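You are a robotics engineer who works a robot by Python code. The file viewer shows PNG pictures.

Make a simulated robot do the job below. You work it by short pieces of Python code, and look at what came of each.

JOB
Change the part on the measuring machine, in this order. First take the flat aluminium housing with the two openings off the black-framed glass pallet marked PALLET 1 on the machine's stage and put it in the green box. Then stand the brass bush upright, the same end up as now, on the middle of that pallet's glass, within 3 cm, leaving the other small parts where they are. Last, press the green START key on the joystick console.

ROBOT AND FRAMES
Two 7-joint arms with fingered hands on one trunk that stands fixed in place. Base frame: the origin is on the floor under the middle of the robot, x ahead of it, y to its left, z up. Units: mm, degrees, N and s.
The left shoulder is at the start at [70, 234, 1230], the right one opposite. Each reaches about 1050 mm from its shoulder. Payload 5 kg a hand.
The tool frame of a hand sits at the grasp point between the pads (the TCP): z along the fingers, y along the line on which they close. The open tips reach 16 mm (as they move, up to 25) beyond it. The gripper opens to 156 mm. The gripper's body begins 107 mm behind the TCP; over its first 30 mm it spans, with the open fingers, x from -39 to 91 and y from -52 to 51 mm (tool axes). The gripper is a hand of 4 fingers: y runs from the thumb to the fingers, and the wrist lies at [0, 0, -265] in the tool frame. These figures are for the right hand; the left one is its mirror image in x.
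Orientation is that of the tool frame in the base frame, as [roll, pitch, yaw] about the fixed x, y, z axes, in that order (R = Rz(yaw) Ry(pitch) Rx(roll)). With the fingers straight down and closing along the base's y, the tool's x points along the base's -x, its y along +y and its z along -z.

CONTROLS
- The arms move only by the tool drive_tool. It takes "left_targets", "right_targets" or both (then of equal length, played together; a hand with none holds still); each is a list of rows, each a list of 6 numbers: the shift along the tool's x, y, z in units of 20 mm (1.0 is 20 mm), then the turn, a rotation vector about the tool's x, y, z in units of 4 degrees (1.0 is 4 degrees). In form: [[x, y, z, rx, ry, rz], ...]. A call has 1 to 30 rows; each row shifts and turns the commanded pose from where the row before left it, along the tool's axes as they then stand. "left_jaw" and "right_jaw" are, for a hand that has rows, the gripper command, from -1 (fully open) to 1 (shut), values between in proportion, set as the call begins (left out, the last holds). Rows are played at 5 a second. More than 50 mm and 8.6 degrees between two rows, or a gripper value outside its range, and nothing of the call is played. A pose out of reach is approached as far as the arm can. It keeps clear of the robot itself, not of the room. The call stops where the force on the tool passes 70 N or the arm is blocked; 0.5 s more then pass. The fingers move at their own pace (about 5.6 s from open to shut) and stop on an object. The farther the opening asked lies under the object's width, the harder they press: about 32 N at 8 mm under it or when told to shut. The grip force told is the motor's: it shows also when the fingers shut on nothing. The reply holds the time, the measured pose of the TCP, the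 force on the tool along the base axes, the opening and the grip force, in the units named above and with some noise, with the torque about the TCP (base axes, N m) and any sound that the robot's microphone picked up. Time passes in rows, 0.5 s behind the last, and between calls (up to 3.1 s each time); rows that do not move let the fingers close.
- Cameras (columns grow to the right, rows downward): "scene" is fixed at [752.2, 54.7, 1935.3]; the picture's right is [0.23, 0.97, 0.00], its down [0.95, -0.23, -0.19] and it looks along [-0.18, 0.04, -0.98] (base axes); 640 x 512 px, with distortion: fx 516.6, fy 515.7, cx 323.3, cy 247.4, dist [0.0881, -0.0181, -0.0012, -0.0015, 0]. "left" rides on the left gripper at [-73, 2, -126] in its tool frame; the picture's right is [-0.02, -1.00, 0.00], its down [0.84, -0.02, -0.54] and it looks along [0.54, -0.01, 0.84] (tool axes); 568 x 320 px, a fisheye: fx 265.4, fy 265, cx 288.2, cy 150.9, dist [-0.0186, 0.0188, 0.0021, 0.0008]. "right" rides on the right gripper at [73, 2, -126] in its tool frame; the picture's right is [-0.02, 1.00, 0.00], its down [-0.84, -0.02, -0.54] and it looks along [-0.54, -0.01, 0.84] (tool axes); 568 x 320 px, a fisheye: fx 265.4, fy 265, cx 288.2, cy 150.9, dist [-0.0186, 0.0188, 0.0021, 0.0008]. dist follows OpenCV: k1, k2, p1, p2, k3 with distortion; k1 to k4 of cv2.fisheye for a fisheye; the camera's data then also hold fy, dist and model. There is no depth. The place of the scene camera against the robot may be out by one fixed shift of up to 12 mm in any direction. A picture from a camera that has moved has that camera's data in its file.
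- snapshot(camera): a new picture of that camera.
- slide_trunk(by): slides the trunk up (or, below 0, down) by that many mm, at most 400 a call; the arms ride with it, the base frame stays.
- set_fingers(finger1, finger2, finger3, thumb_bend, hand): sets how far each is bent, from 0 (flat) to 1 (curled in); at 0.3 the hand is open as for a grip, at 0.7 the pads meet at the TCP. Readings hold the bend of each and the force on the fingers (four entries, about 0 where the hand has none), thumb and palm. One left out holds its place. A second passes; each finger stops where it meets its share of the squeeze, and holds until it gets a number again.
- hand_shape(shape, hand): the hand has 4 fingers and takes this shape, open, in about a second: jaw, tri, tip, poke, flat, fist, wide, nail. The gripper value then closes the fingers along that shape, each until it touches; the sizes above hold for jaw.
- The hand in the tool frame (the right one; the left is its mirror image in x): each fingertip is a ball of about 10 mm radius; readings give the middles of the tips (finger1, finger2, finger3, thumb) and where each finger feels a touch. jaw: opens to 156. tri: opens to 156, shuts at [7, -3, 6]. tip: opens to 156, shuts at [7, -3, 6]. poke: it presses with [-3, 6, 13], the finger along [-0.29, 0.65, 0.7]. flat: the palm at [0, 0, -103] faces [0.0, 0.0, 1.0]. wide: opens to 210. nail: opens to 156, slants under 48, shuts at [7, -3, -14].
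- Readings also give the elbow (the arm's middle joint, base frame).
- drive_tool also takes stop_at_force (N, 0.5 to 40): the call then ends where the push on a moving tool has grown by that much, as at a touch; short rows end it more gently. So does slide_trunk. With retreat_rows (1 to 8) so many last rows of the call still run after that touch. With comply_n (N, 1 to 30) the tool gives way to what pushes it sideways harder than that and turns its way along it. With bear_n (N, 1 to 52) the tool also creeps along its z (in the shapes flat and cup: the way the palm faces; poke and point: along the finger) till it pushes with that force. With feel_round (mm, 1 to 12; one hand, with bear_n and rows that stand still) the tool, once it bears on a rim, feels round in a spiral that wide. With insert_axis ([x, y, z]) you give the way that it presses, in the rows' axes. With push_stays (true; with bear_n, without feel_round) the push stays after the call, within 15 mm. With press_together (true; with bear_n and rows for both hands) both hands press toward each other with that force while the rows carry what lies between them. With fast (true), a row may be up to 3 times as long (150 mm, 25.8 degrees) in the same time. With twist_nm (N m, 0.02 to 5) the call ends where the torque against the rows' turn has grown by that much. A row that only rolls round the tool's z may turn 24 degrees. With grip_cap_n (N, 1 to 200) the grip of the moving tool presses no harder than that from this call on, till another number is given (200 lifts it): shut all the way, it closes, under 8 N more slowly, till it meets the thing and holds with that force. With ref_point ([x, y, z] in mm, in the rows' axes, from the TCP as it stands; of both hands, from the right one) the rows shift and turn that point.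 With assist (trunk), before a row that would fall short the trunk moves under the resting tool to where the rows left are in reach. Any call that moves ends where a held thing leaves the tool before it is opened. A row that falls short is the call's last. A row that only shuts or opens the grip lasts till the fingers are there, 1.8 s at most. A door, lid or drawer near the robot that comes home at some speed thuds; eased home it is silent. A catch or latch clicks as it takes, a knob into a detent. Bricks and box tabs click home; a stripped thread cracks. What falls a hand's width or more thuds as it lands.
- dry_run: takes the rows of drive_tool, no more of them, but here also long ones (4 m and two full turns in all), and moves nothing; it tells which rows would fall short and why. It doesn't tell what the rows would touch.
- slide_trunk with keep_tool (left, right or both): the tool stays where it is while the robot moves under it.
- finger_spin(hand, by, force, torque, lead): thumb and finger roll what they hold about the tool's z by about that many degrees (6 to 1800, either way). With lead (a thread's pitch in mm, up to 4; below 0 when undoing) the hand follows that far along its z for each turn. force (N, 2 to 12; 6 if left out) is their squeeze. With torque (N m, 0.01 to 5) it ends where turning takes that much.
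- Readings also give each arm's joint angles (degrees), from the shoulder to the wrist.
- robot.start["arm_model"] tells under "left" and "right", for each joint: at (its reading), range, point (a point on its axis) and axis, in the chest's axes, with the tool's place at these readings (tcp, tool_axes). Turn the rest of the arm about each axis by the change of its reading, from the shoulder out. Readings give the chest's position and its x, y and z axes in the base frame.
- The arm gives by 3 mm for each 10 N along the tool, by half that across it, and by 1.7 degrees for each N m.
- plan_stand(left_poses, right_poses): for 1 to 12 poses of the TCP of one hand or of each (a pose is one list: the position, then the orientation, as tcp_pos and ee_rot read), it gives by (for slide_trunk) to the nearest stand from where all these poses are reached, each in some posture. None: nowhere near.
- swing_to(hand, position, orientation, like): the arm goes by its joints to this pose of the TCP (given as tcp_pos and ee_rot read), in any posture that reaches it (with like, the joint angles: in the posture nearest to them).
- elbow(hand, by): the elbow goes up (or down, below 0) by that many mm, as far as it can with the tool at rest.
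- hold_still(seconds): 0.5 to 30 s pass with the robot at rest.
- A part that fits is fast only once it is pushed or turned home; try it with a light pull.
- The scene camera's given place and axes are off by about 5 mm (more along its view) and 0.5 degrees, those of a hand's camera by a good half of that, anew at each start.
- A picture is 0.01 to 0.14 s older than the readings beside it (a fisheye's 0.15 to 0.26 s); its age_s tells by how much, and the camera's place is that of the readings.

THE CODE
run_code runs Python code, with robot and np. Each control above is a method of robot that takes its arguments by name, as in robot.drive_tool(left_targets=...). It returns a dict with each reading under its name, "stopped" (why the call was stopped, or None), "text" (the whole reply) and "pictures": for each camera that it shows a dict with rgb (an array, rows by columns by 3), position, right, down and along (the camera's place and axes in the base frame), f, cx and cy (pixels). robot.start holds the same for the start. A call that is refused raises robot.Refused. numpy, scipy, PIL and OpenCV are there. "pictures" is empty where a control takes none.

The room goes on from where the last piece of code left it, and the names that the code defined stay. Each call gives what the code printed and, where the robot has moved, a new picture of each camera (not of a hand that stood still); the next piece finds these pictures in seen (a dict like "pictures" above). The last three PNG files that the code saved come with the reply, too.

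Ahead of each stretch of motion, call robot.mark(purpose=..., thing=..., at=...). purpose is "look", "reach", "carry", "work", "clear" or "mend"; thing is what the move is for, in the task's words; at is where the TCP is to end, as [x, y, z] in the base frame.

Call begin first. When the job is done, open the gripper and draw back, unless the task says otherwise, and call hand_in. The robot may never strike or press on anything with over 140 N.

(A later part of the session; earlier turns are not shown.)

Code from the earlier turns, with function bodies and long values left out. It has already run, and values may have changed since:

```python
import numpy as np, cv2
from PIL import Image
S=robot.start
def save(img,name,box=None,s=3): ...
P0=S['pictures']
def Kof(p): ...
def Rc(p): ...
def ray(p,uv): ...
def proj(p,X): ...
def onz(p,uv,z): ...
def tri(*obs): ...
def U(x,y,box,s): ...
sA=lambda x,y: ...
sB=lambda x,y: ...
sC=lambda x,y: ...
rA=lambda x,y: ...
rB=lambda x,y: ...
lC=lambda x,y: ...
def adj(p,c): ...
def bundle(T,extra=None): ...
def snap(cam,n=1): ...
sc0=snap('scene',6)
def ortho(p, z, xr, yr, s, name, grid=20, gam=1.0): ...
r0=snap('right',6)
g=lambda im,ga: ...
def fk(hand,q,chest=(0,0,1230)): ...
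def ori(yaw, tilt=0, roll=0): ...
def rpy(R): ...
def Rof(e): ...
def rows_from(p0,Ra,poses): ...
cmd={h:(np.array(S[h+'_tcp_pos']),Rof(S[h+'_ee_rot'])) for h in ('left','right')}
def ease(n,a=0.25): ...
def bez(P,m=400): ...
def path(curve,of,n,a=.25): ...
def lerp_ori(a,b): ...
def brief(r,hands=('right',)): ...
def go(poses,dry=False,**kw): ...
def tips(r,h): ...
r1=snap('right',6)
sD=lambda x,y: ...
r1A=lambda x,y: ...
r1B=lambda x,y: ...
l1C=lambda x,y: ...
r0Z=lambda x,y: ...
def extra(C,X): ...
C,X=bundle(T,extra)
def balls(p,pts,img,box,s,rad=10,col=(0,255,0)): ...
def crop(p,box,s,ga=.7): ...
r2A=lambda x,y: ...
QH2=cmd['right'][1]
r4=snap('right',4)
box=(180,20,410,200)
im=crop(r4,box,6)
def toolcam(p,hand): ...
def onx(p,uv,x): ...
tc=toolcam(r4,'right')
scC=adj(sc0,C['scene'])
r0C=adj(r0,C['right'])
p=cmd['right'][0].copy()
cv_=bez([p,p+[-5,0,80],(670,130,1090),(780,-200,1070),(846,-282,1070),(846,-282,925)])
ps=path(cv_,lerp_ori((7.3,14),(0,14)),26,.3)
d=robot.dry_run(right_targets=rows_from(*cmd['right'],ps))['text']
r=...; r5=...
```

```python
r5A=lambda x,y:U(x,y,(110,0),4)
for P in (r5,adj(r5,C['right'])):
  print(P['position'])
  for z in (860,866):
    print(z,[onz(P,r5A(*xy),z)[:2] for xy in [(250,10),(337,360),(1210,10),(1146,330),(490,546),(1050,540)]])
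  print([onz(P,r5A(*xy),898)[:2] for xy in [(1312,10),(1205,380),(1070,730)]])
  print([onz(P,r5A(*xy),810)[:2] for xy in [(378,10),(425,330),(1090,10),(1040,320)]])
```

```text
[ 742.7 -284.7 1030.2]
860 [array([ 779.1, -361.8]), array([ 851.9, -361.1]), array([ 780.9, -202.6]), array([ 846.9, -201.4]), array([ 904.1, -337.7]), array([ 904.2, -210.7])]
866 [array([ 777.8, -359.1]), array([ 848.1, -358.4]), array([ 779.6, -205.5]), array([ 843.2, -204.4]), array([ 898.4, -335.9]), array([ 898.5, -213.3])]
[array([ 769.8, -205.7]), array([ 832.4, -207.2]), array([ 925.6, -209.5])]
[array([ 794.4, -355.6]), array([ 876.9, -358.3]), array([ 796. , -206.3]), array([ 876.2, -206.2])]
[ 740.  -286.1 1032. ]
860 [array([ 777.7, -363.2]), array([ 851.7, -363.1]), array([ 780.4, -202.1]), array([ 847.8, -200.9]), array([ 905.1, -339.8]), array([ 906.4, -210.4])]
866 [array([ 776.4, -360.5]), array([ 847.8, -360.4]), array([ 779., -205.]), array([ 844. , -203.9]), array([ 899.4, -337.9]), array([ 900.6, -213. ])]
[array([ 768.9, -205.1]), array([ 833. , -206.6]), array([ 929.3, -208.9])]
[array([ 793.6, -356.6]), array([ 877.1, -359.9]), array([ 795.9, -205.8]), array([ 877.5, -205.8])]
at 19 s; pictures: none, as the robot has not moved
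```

```python
p=cmd['right'][0].copy(); Q=cmd['right'][1]
r=go({'right':path(bez([p,p+[1,1.5,-76]]),lambda s:Q,8,.35)}); brief(r)
if not r['stopped'] and abs(r['right_wrist_force'][2])<3:
    p=cmd['right'][0].copy()
    r=go({'right':[(p-[0,0,d],Q) for d in np.arange(2,32,2)]},stop_at_force=2); brief(r)
```

```text
t 21.5 stopped None
  right tcp_pos [846.2, -283.6, 851.4]
  right ee_rot [-179.8, 13.9, -179.6]
  right wrist_force [-0.1, 0.1, -1.1]
  right finger_gap 29.6
  right grasp_force 19.7
  right bend [0.61, 0.72, 0.72, 0.61]
  right finger forces [19.0, 0.1, 0.1, 0.0, 19.1, 0.0]
  right fingertips [[22.1, 28.0, 5.0], [-22.2, 7.1, 0.8], [-22.4, -7.1, -0.3], [22.0, -26.1, 6.4]]
  right joint angles [80.7, 34.7, -93.6, 64.4, 79.0, -66.9, -57.7]
  right elbow [372.5, -406.6, 1186.1]
  chest [0.8, 0.6, 1234.7] {'right_touch': [[22.1, 22.1, 6.4], None, None, [22.3, -19.6, 6.0]], "right joints allow a turn about the tool's z of": [230.0, -110.0]}
t 24.5 stopped stopped in row 13 (right hand): the force on the tool changed by as much as was asked; the commanded pose now lies on the row's line, as far along as the tool got
  right tcp_pos [847.5, -282.4, 832.7]
  right ee_rot [-179.8, 13.9, -179.6]
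  right wrist_force [-0.6, -0.6, 0.1]
  right finger_gap 29.6
  right grasp_force 20.4
  right bend [0.61, 0.72, 0.72, 0.61]
  right finger forces [20.0, 0.0, 0.0, 0.1, 19.8, 0.1]
  right fingertips [[22.1, 28.0, 5.0], [-22.2, 7.1, 0.8], [-22.4, -7.1, -0.3], [22.9, -28.0, 6.2]]
  right joint angles [79.9, 33.5, -95.1, 62.5, 79.6, -64.8, -58.0]
  right elbow [375.3, -401.3, 1179.1]
  chest [0.6, 0.7, 1234.2] {'right_touch': [[21.8, 22.1, 5.9], None, None, [21.9, -19.8, 6.6]], "right joints allow a turn about the tool's z of": [230.0, -110.0], 'stopped in row 13 (right hand)': "the force on the tool changed by as much as was asked; the commanded pose now lies on the row's line, as far along as the tool got"}
at 24 s; pictures: scene, right
```

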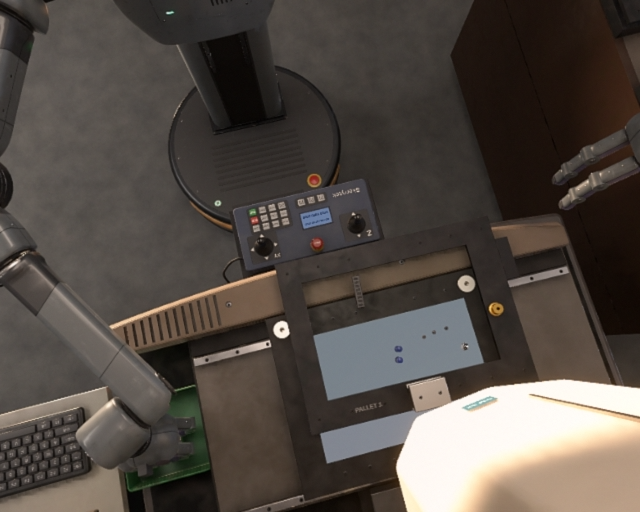

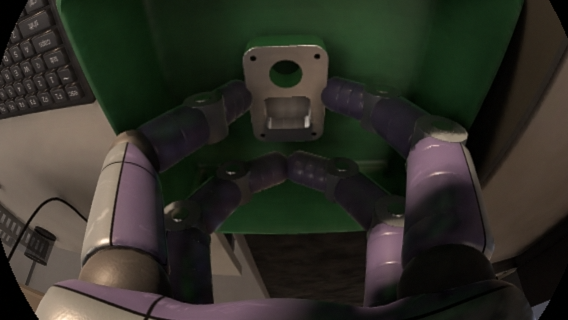

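```python
robot.mark(purpose='clear',thing='flat aluminium housing',at=[846,-282,1000])
p=cmd['right'][0].copy(); Q=cmd['right'][1]
r=go({'right':[(p+[0,0,d],Q) for d in (0,0,0,0,0.3,0.8,1.5)]},right_jaw=0.32); brief(r)
```

```text
t 27.0 stopped None
  right tcp_pos [847.3, -283.9, 831.7]
  right ee_rot [-179.7, 13.9, -179.8]
  right wrist_force [0.6, 0.8, 0.2]
  right finger_gap 53.1
  right grasp_force 0.2
  right bend [0.56, 0.57, 0.57, 0.56]
  right finger forces [0.0, 0.0, 0.0, 0.1, 0.0, 0.0]
  right fingertips [[22.2, 37.1, 5.0], [-22.2, 35.8, 6.2], [-22.3, -35.6, 7.2], [21.0, -37.0, 7.4]]
  right joint angles [80.0, 33.8, -95.1, 63.0, 79.5, -64.9, -57.8]
  right elbow [374.5, -405.7, 1174.5]
  chest [0.6, 0.6, 1234.2] {"right joints allow a turn about the tool's z of": [230.0, -110.0]}
at 27 s; pictures: scene, right
```

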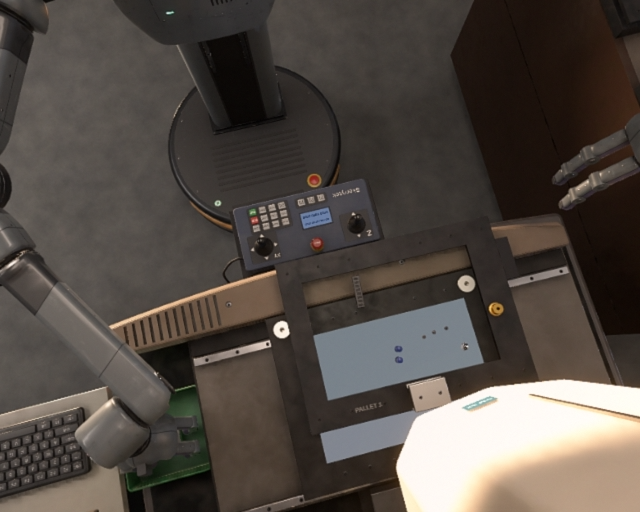

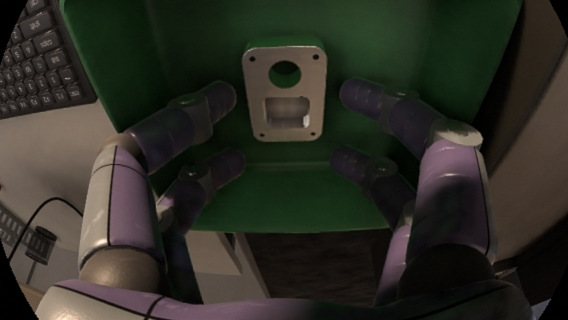

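```python
l2=snap('left',8)
a=crop(l2,(165,118,205,158),14,.6); b=crop(r1,(366,116,406,156),14,.6)
Image.fromarray(np.hstack([a,b])).save('a.png')
save(g(l2['rgb'],.6),'b.png',(0,0,340,320),4)
L=adj(l2,C['left'])
for uv in [(188,277),(200,285),(180,274)]:
    o,d=ray(L,uv); print(uv,[o+d*(y-o[1])/d[1] for y in (250,210,170)])
```

```text
(188, 277) [array([1085.4,  250. , 1082.4]), array([1153.4,  210. , 1061.7]), array([1221.5,  170. , 1041. ])]
(200, 285) [array([1155.3,  250. , 1081.7]), array([1231.6,  210. , 1060.9]), array([1308. ,  170. , 1040.1])]
(180, 274) [array([1046.3,  250. , 1088.5]), array([1109.7,  210. , 1068.6]), array([1173.1,  170. , 1048.6])]
at 27 s; pictures: a.png, b.png
```

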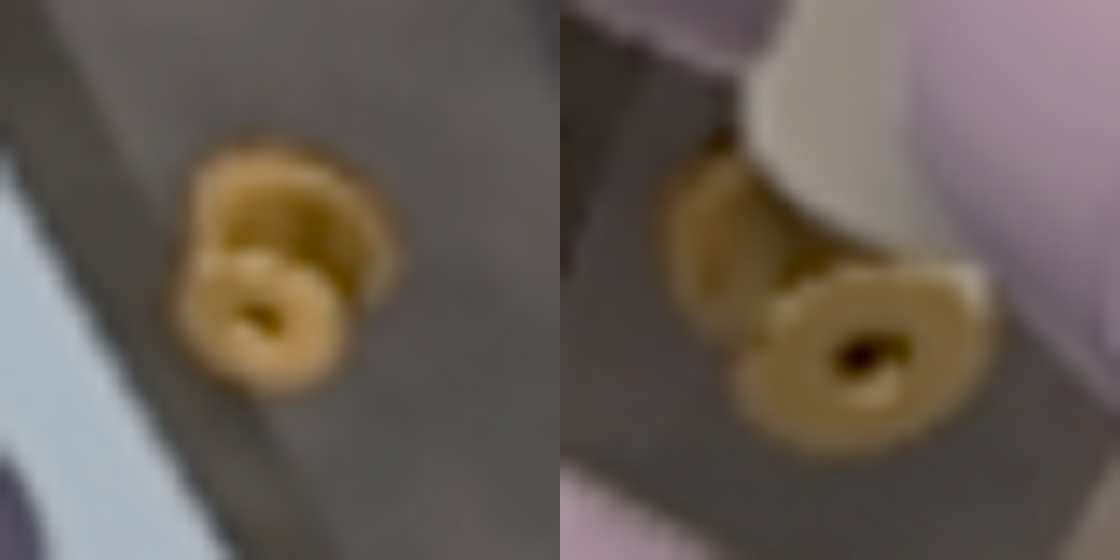

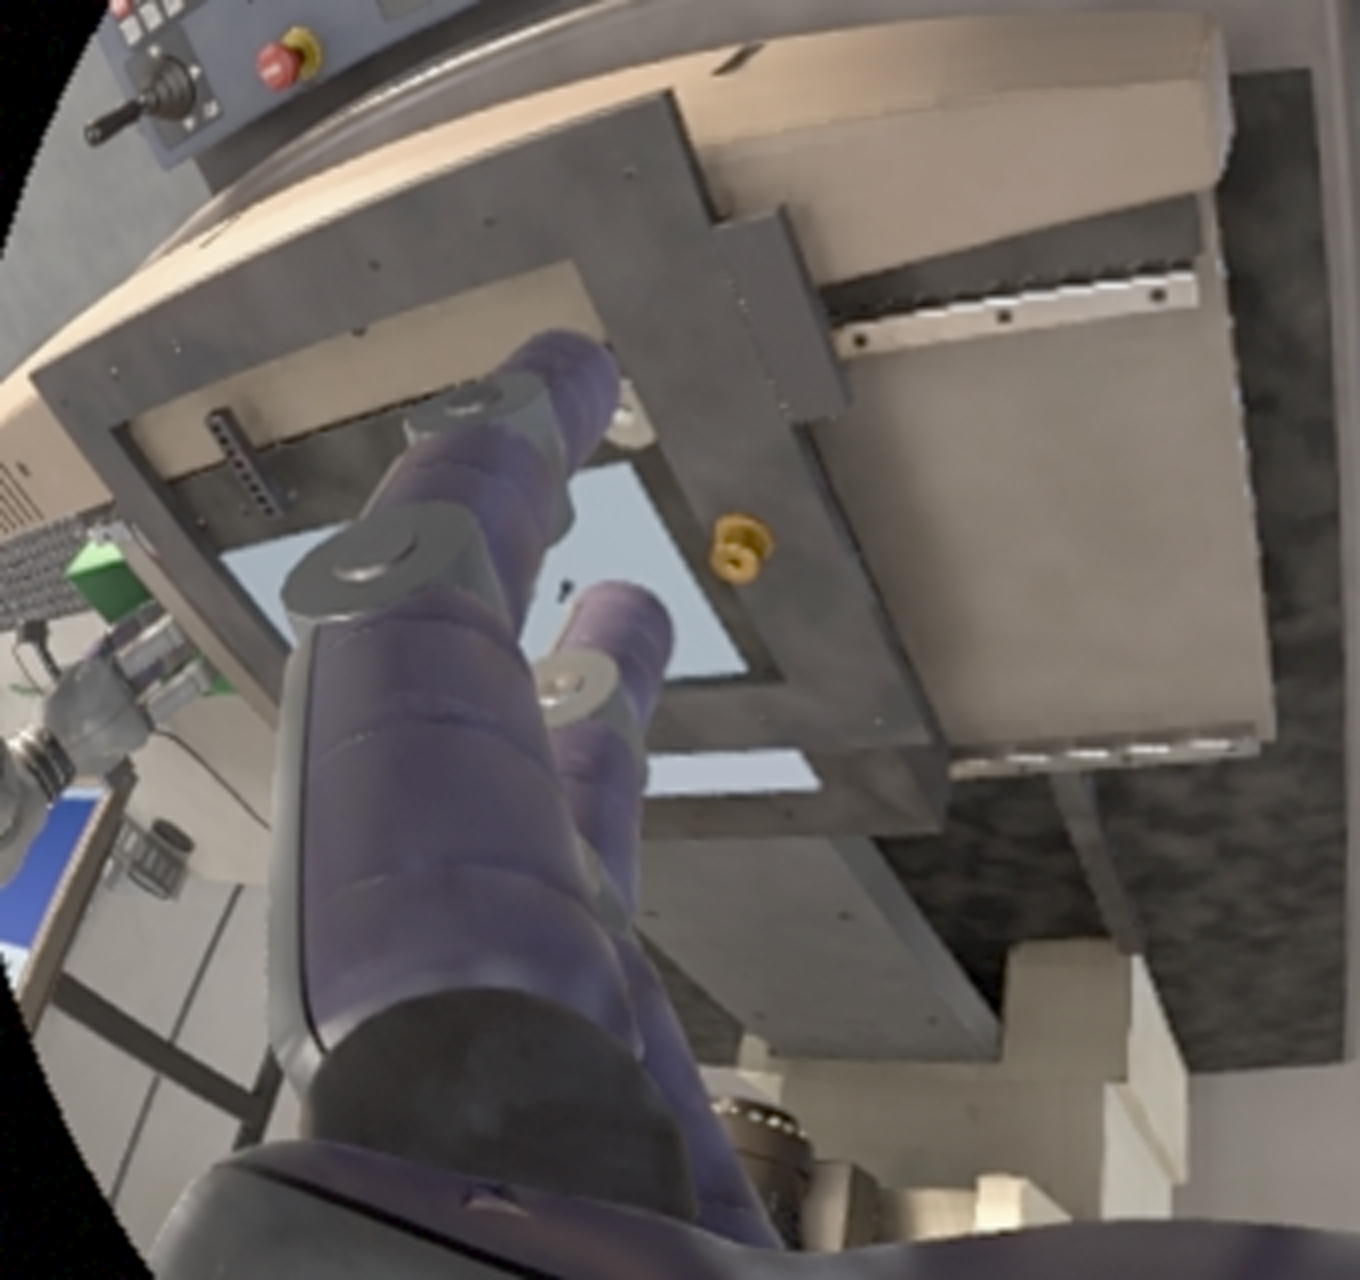

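```python
p=cmd['right'][0].copy()
c1=np.vstack([bez([p,p+[0,0,75]],50)[:-1],bez([p+[0,0,75],(845,-283,1060),(680,-240,1070),(500,-170,1050),(450,-140,990)])])
pr=path(c1,lambda s:ori(0,14*(1-np.clip((s-.2)/.8,0,1))),27,.3)
QB=ori(170,3); offL=np.array([21.7,0,5]); bush=np.array([747.3,386.0,975])
tb=bush-QB@offL; print(tb)
pl=path(bez([cmd['left'][0],(690,440,1130),tb+[0,0,90],tb+[0,0,42]]),lerp_ori((170,-12),(170,3)),27,.3)
print(np.array([q for q,_ in pr])[::2])
d=robot.dry_run(right_targets=rows_from(*cmd['right'],pr),left_targets=rows_from(*cmd['left'],pl))['text']; print(d)
if d.startswith('every row'):
    robot.mark(purpose='reach',thing='brass bush',at=[float(v) for v in tb])
    r=go({'right':pr,'left':pl},left_jaw=0.54); brief(r,('right','left')); print(tips(r,'left'))
    l3=snap('left',6); rdl3=r
    box=(190,40,390,200); im=crop(l3,box,7,.6); balls(l3,tips(r,'left'),im,box,7,col=(255,0,0)); Image.fromarray(im).save('a.png')
```

```text
[726.2 389.7 981.1]
[[ 847.5 -282.4  836.1]
 [ 847.5 -282.4  851.4]
 [ 847.5 -282.4  881.9]
 [ 846.2 -282.2  927.6]
 [ 825.8 -277.   982.5]
 [ 780.3 -264.1 1021.3]
 [ 724.4 -246.8 1040.8]
 [ 666.2 -227.6 1047.7]
 [ 608.  -207.  1046.3]
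 [ 550.8 -185.4 1037.7]
 [ 503.2 -165.8 1023.8]
 [ 471.5 -151.4 1008.2]
 [ 454.8 -142.8  995.2]
 [ 450.  -140.   990. ]]
every row is in reach
left fingertips at the last pose, as now bent (base frame): [[688.0, 305.0, 1019.0], [731.0, 297.0, 1017.0], [762.0, 470.0, 1016.0], [719.0, 478.0, 1018.0]]
right fingertips at the last pose, as now bent (base frame): [[428.0, -101.0, 981.0], [472.0, -103.0, 981.0], [471.0, -175.0, 981.0], [427.0, -175.0, 980.0]]
t 32.8 stopped None
  right tcp_pos [449.1, -138.7, 986.5]
  right ee_rot [180.0, 0.3, 179.7]
  right wrist_force [0.1, -1.3, 0.3]
  right finger_gap 52.6
  right grasp_force 0.0
  right bend [0.56, 0.57, 0.57, 0.57]
  right finger forces [0.0, 0.0, 0.1, 0.0, 0.1, 0.0]
  right fingertips [[22.2, 37.1, 5.0], [-22.2, 35.8, 6.2], [-22.3, -35.6, 7.2], [21.0, -37.0, 7.4]]
  right joint angles [92.1, 62.7, -89.1, 140.5, 92.3, -90.9, -11.8]
  right elbow [261.5, -527.9, 1238.4]
  left tcp_pos [724.5, 387.2, 1022.5]
  left ee_rot [179.8, 2.7, -9.9]
  left wrist_force [0.2, 0.3, 0.2]
  left finger_gap 37.2
  left grasp_force 0.0
  left bend [0.61, 0.61, 0.61, 0.61]
  left finger forces [0.1, 0.0, 0.0, 0.1, 0.0, 0.0]
  left fingertips [[-22.5, 28.3, 5.3], [21.3, 27.8, 6.0], [22.2, -27.8, 6.1], [-22.3, -27.2, 5.7]]
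  left joint angles [-53.8, 144.4, 23.4, 60.0, -41.8, 76.1, 79.5]
  left elbow [325.5, 429.8, 1379.9]
  chest [1.8, 0.4, 1234.7] {"left joints allow a turn about the tool's z of": [250.0, -90.0], "right joints allow a turn about the tool's z of": [180.0, -160.0]}
[[ 697.2  363.2 1018.4]
 [ 740.4  356.2 1015.6]
 [ 750.8  410.8 1015.3]
 [ 707.   417.9 1017.8]]
at 33 s; pictures: scene, right, left, a.png
```

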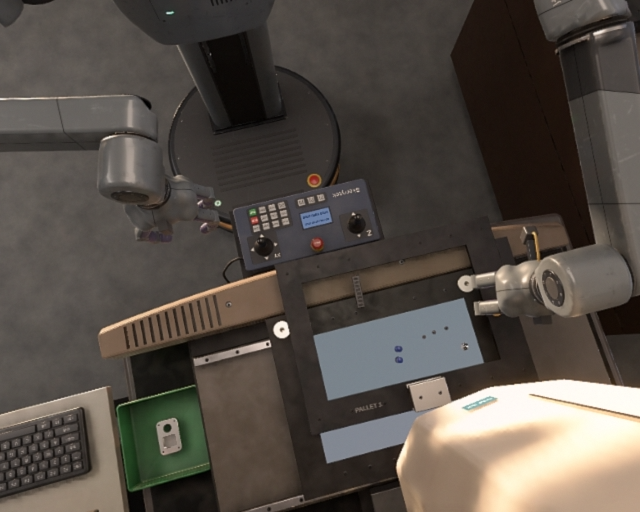

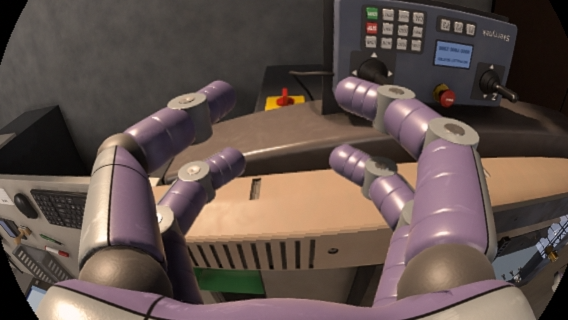

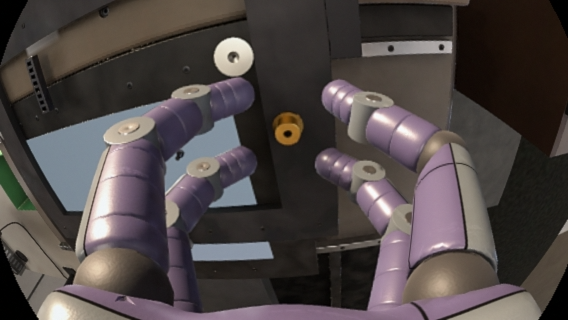

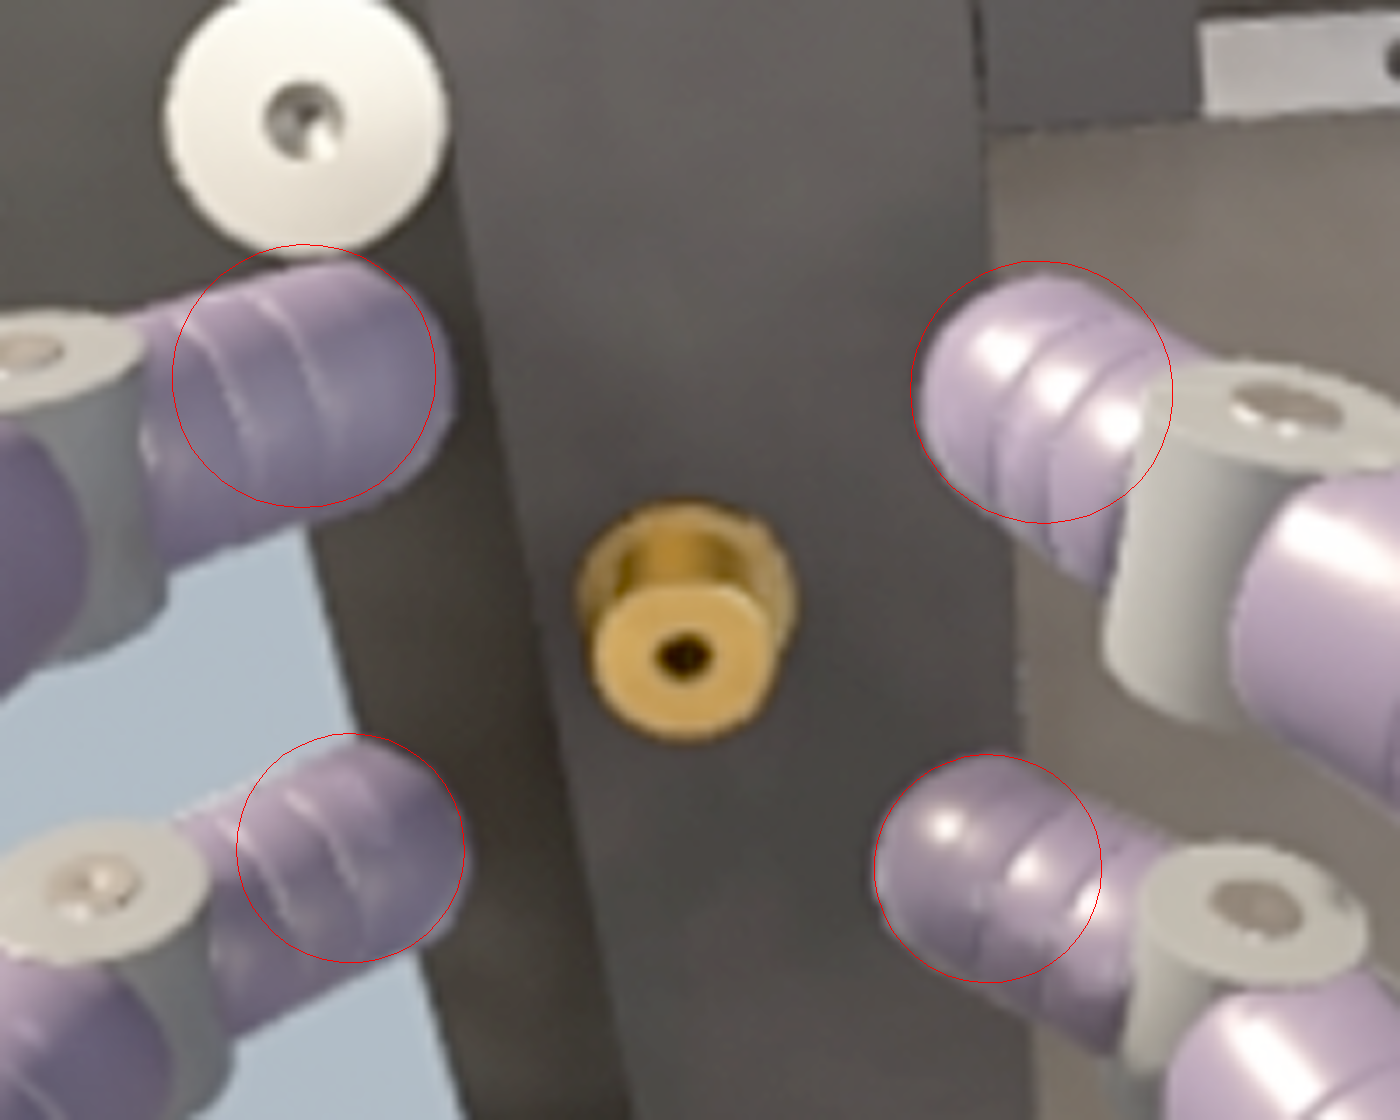

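```python
l3A=lambda x,y:(l3,U(x,y,(190,40),7))
for P in (l3,adj(l3,C['left'])):
    print(P['position'])
    for z in (976,979,982):
        print(z,onz(P,l3A(684,657)[1],z),np.linalg.norm(onz(P,l3A(593,657)[1],z)-onz(P,l3A(777,657)[1],z)).round(1))
    for z in (961,964,967):
        a,b=onz(P,l3A(578,598)[1],z),onz(P,l3A(797,598)[1],z); print(' flange',z,(a+b)/2,np.linalg.norm(a-b).round(1),'near edge',onz(P,l3A(686,500)[1],z))
    print('disc',onz(P,l3A(305,118)[1],951))
print(cmd['left'][0])
r6=snap('right',6); rd6=rdl3
save(g(r6['rgb'],.7),'a.png',(320,0,530,120),7)
save(g(l3['rgb'],.6),'b.png',None,2.6)
```

```text
[ 659.9  398.6 1150. ]
976 [746.1 384.4 976. ] 19.3
979 [744.6 384.7 979. ] 19.0
982 [743.1 384.9 982. ] 18.6
 flange 961 [746.2 384.7 961. ] 24.5 near edge [734.5 386.3 961. ]
 flange 964 [744.8 384.9 964. ] 24.2 near edge [733.3 386.5 964. ]
 flange 967 [743.5 385.2 967. ] 23.8 near edge [732.1 386.7 967. ]
disc [687.1 351.7 951. ]
[ 660.   400.8 1150.7]
976 [747.4 387.  976. ] 19.4
979 [745.9 387.2 979. ] 19.1
982 [744.4 387.4 982. ] 18.7
 flange 961 [747.5 387.3 961. ] 24.7 near edge [735.7 388.9 961. ]
 flange 964 [746.1 387.5 964. ] 24.3 near edge [734.5 389.1 964. ]
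 flange 967 [744.8 387.7 967. ] 23.9 near edge [733.3 389.3 967. ]
disc [688.2 354.1 951. ]
[ 726.2  389.7 1023.1]
at 33 s; pictures: a.png, b.png
```

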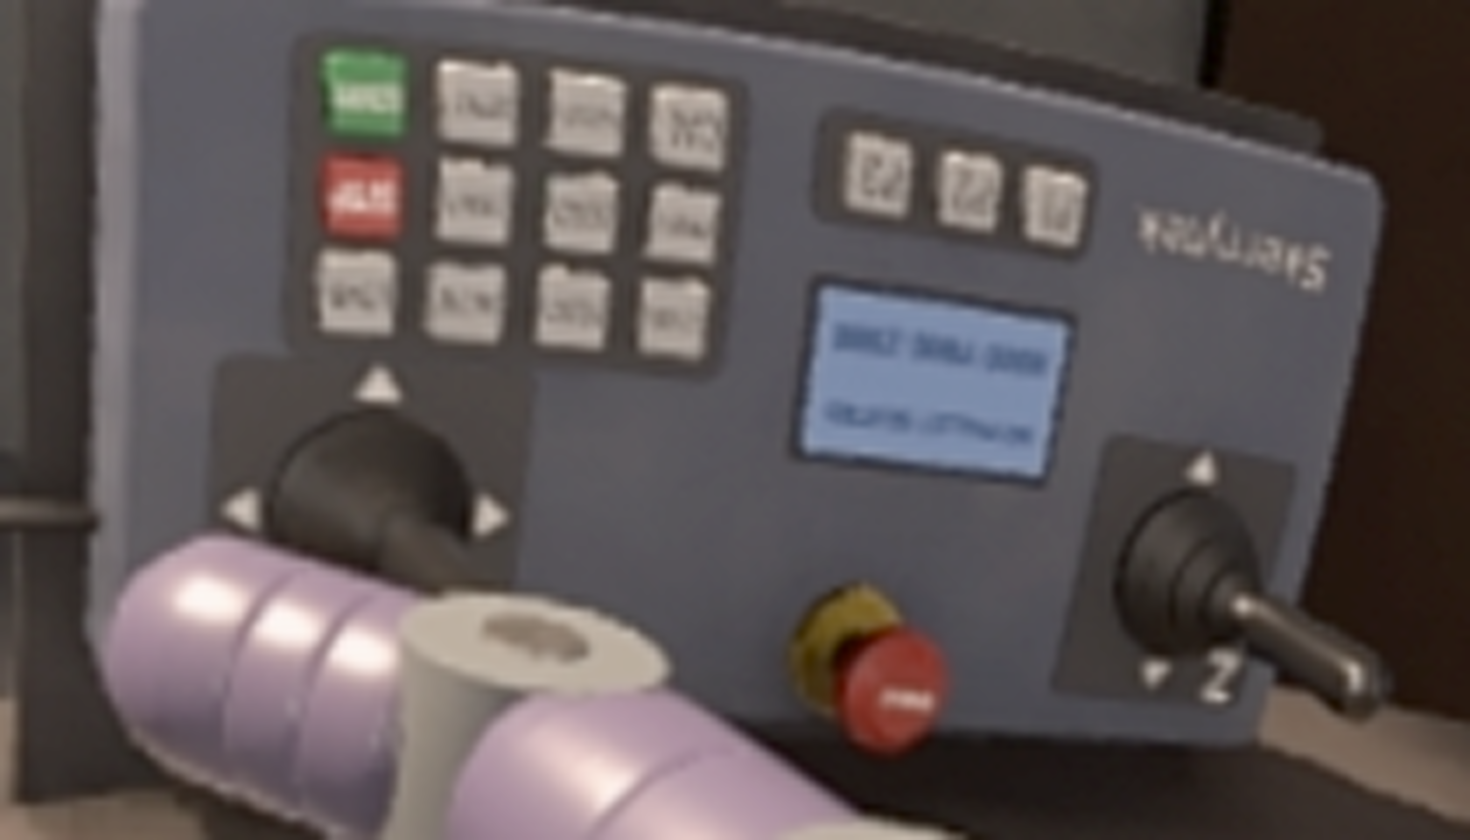

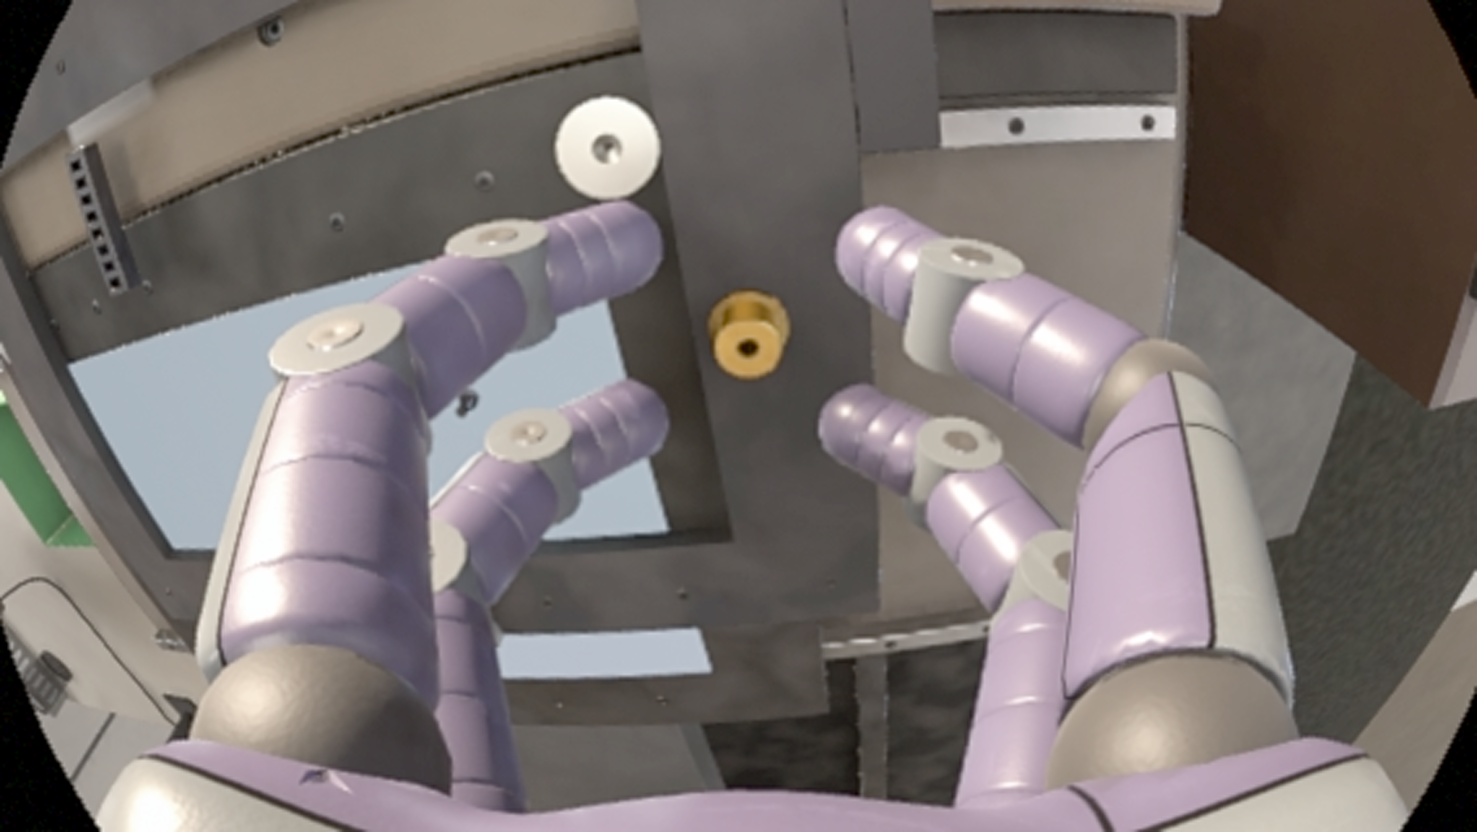

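```python
p=cmd['left'][0].copy(); QB=cmd['left'][1]
r=go({'left':path(bez([p,p+[0,.5,-33]]),lambda s:QB,6,.4)}); brief(r,('left',)); print(tips(r,'left'))
l4=snap('left',6); rdl4=r
box=(190,40,390,200); im=crop(l4,box,7,.6); balls(l4,tips(r,'left'),im,box,7,col=(255,0,0)); Image.fromarray(im).save('a.png')
```

```text
t 34.4 stopped None
  left tcp_pos [725.5, 386.9, 990.4]
  left ee_rot [179.8, 2.7, -9.9]
  left wrist_force [-0.2, -0.7, -1.3]
  left finger_gap 37.2
  left grasp_force 0.1
  left bend [0.61, 0.61, 0.61, 0.61]
  left finger forces [0.0, 0.0, 0.0, 0.0, 0.0, 0.2]
  left fingertips [[-22.5, 28.3, 5.3], [21.3, 27.8, 6.0], [22.2, -27.8, 6.1], [-22.3, -27.2, 5.7]]
  left joint angles [-56.2, 144.4, 23.0, 60.4, -41.6, 73.2, 79.4]
  left elbow [329.0, 424.7, 1373.1]
  chest [1.5, 0.4, 1234.7] {"left joints allow a turn about the tool's z of": [250.0, -90.0]}
[[698.2 362.9 986.3]
 [741.4 355.9 983.5]
 [751.8 410.5 983.2]
 [708.  417.6 985.7]]
at 34 s; pictures: scene, left, a.png
```

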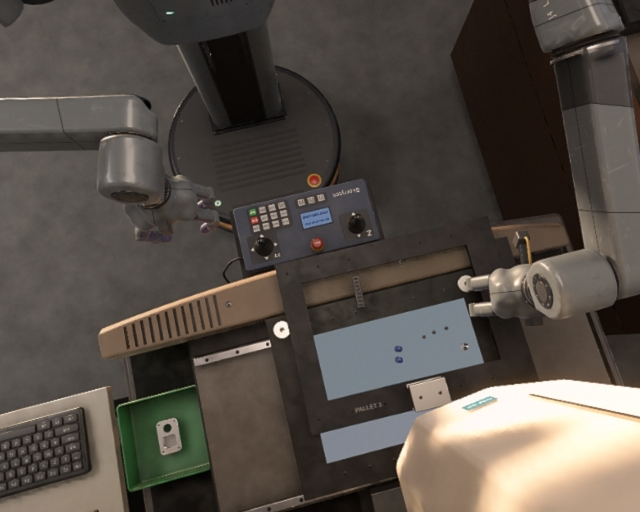

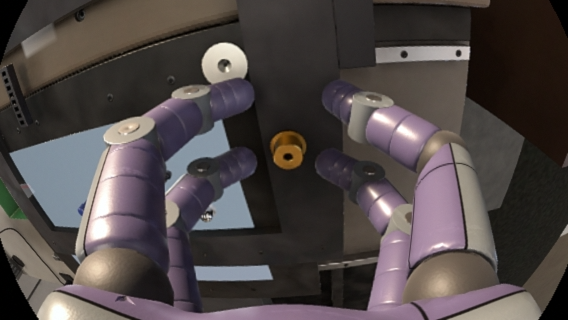

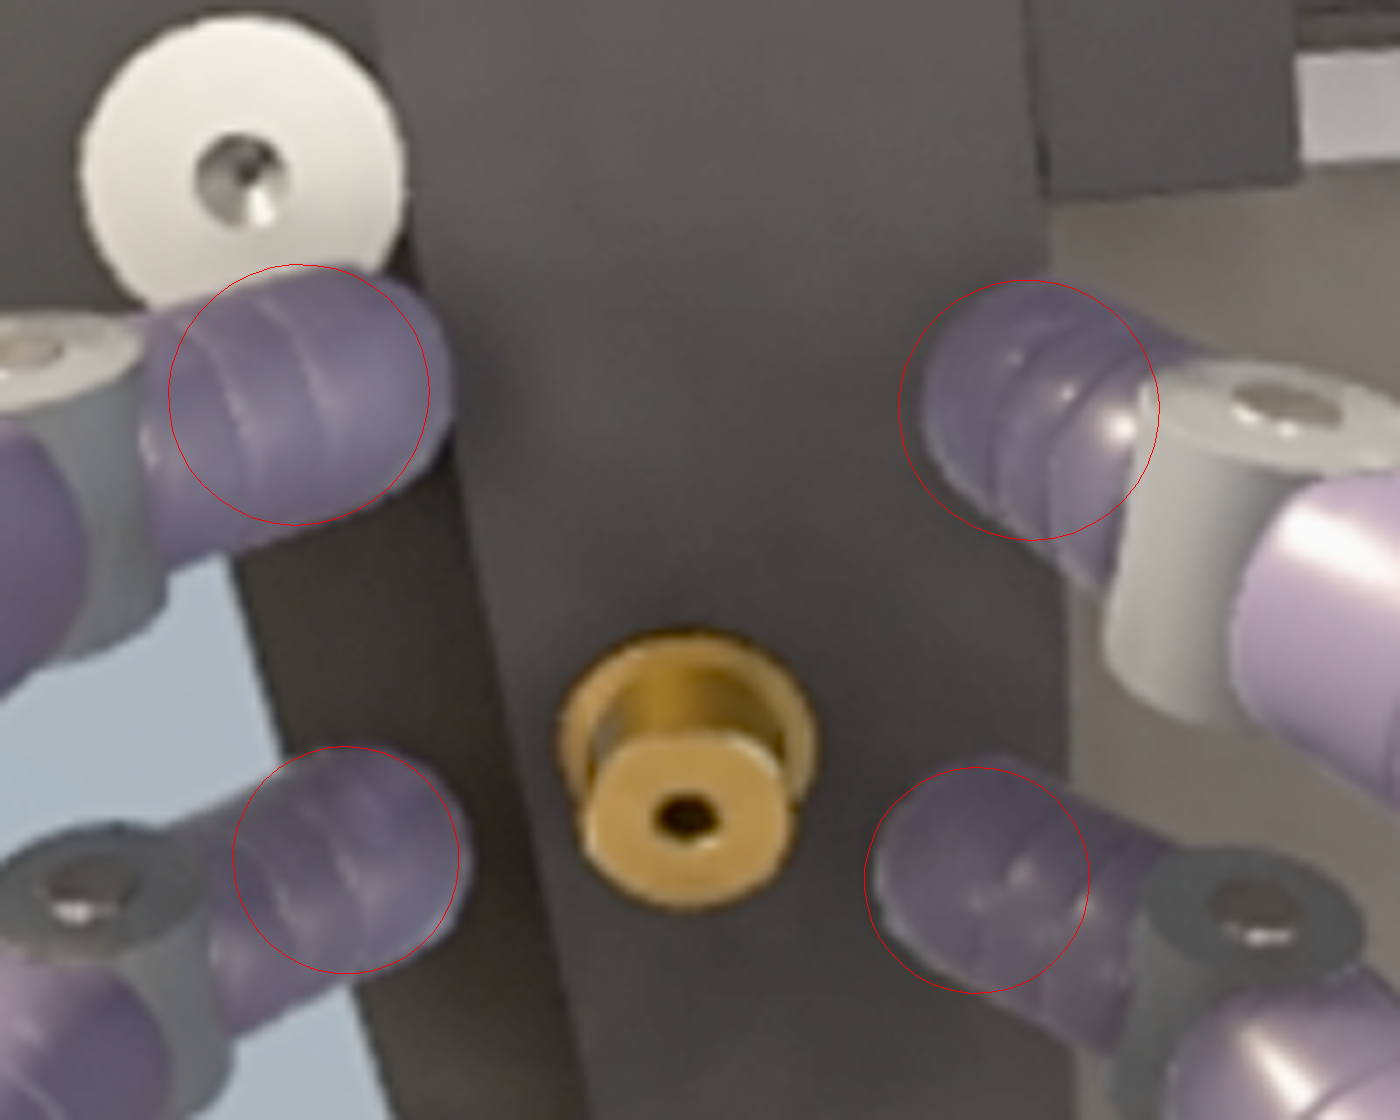

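```python
p=cmd['left'][0].copy()
ps=[(p+np.array([-.7,1.3,0])*min(1,d/5)-[0,0,d],QB) for d in (2,4,6,7.5,9,10,11,12,13,14,15)]
r=go({'left':ps},stop_at_force=2); brief(r,('left',)); print(tips(r,'left'))
l5=snap('left',5)
box=(190,40,390,200); im=crop(l5,box,7,.6); Image.fromarray(im).save('a.png')
```

```text
t 36.5 stopped stopped in row 8 (left hand): the force on the tool changed by as much as was asked; the commanded pose now lies on the row's line, as far along as the tool got
  left tcp_pos [725.2, 388.3, 981.1]
  left ee_rot [179.8, 2.4, -9.8]
  left wrist_force [-0.5, -0.1, 1.8]
  left finger_gap 36.6
  left grasp_force 0.0
  left bend [0.61, 0.61, 0.61, 0.61]
  left finger forces [0.0, 0.0, 1.4, 0.1, 0.0, 0.0]
  left fingertips [[-22.5, 28.3, 5.3], [21.3, 27.8, 6.0], [22.3, -26.8, 5.4], [-22.3, -27.2, 5.7]]
  left joint angles [-56.8, 144.2, 22.8, 60.7, -41.6, 72.2, 79.5]
  left elbow [330.1, 428.4, 1369.4]
  chest [1.5, 0.4, 1234.7] {'left_touch': [None, None, [28.5, -25.2, 17.5], None], "left joints allow a turn about the tool's z of": [250.0, -90.0], 'stopped in row 8 (left hand)': "the force on the tool changed by as much as was asked; the commanded pose now lies on the row's line, as far along as the tool got"}
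[[698.  364.3 976.8]
 [741.2 357.3 974.3]
 [751.5 410.9 974.7]
 [707.6 418.9 976.2]]
at 36 s; pictures: scene, left, a.png
```

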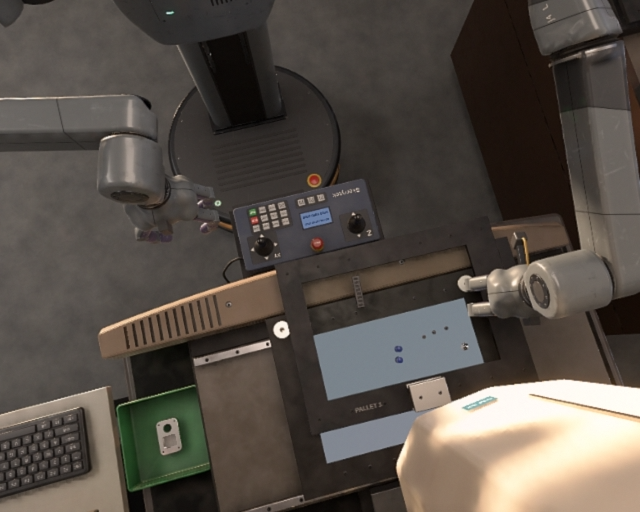

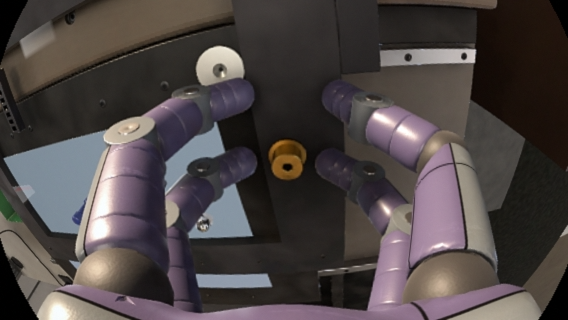

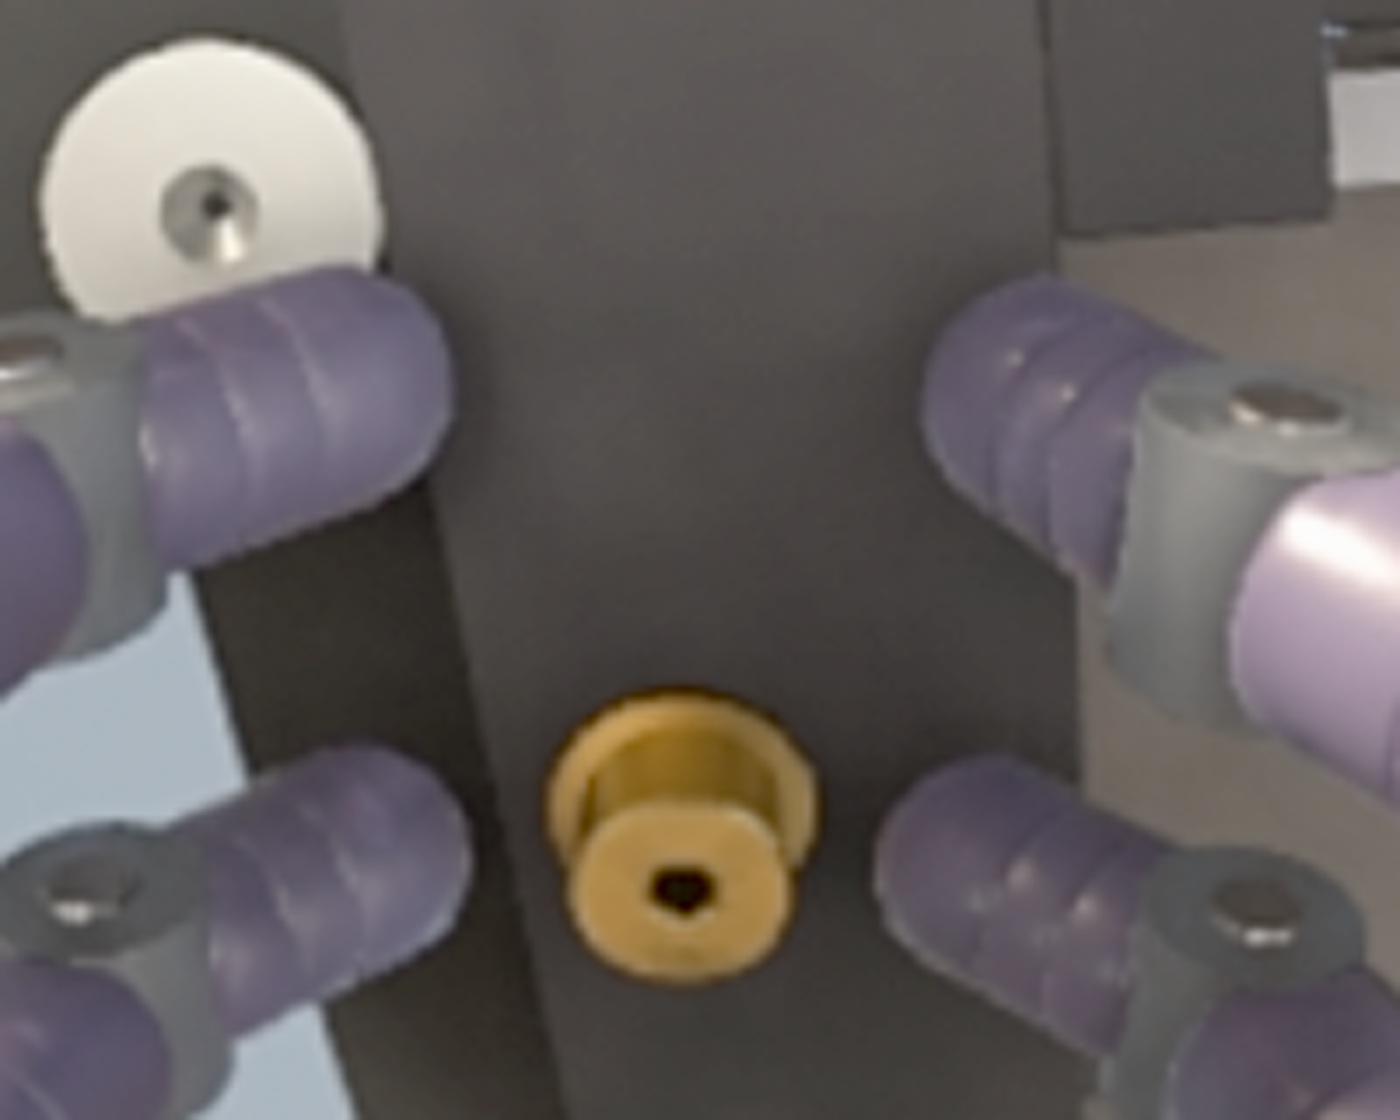

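```python
r=robot.drive_tool(left_targets=[[0]*6]*6,left_jaw=1,grip_cap_n=10); brief(r,('left',)); print(tips(r,'left'))
l6=snap('left',5)
box=(190,40,390,200); im=crop(l6,box,7,.6); Image.fromarray(im).save('a.png')
```

```text
t 39.4 stopped None
  left tcp_pos [724.4, 389.5, 980.5]
  left ee_rot [179.8, 2.6, -9.9]
  left wrist_force [-0.7, -0.6, 0.4]
  left finger_gap 2.3
  left grasp_force 3.2
  left bend [0.7, 0.66, 0.67, 0.7]
  left finger forces [0.0, 2.9, 2.4, 0.0, 0.0, 0.0]
  left fingertips [[-22.0, 9.7, 5.7], [21.9, 17.6, 6.2], [22.4, -16.5, 6.4], [-22.1, -6.0, 6.0]]
  left joint angles [-56.7, 144.1, 22.7, 60.9, -41.6, 72.1, 79.5]
  left elbow [330.1, 428.4, 1369.4]
  chest [1.7, 0.4, 1234.7] {'left_mean force': [-0.11, 0.07, 0.97], 'left_touch': [None, [24.8, 12.1, 7.3], [22.5, -7.9, 6.3], None], 'right_mean force': [0.03, -0.04, 0.14], "left joints allow a turn about the tool's z of": [250.0, -90.0]}
[[700.8 383.7 975.8]
 [742.6 368.4 973.4]
 [749.  401.9 973. ]
 [703.4 399.2 975.5]]
at 39 s; pictures: scene, left, a.png
```

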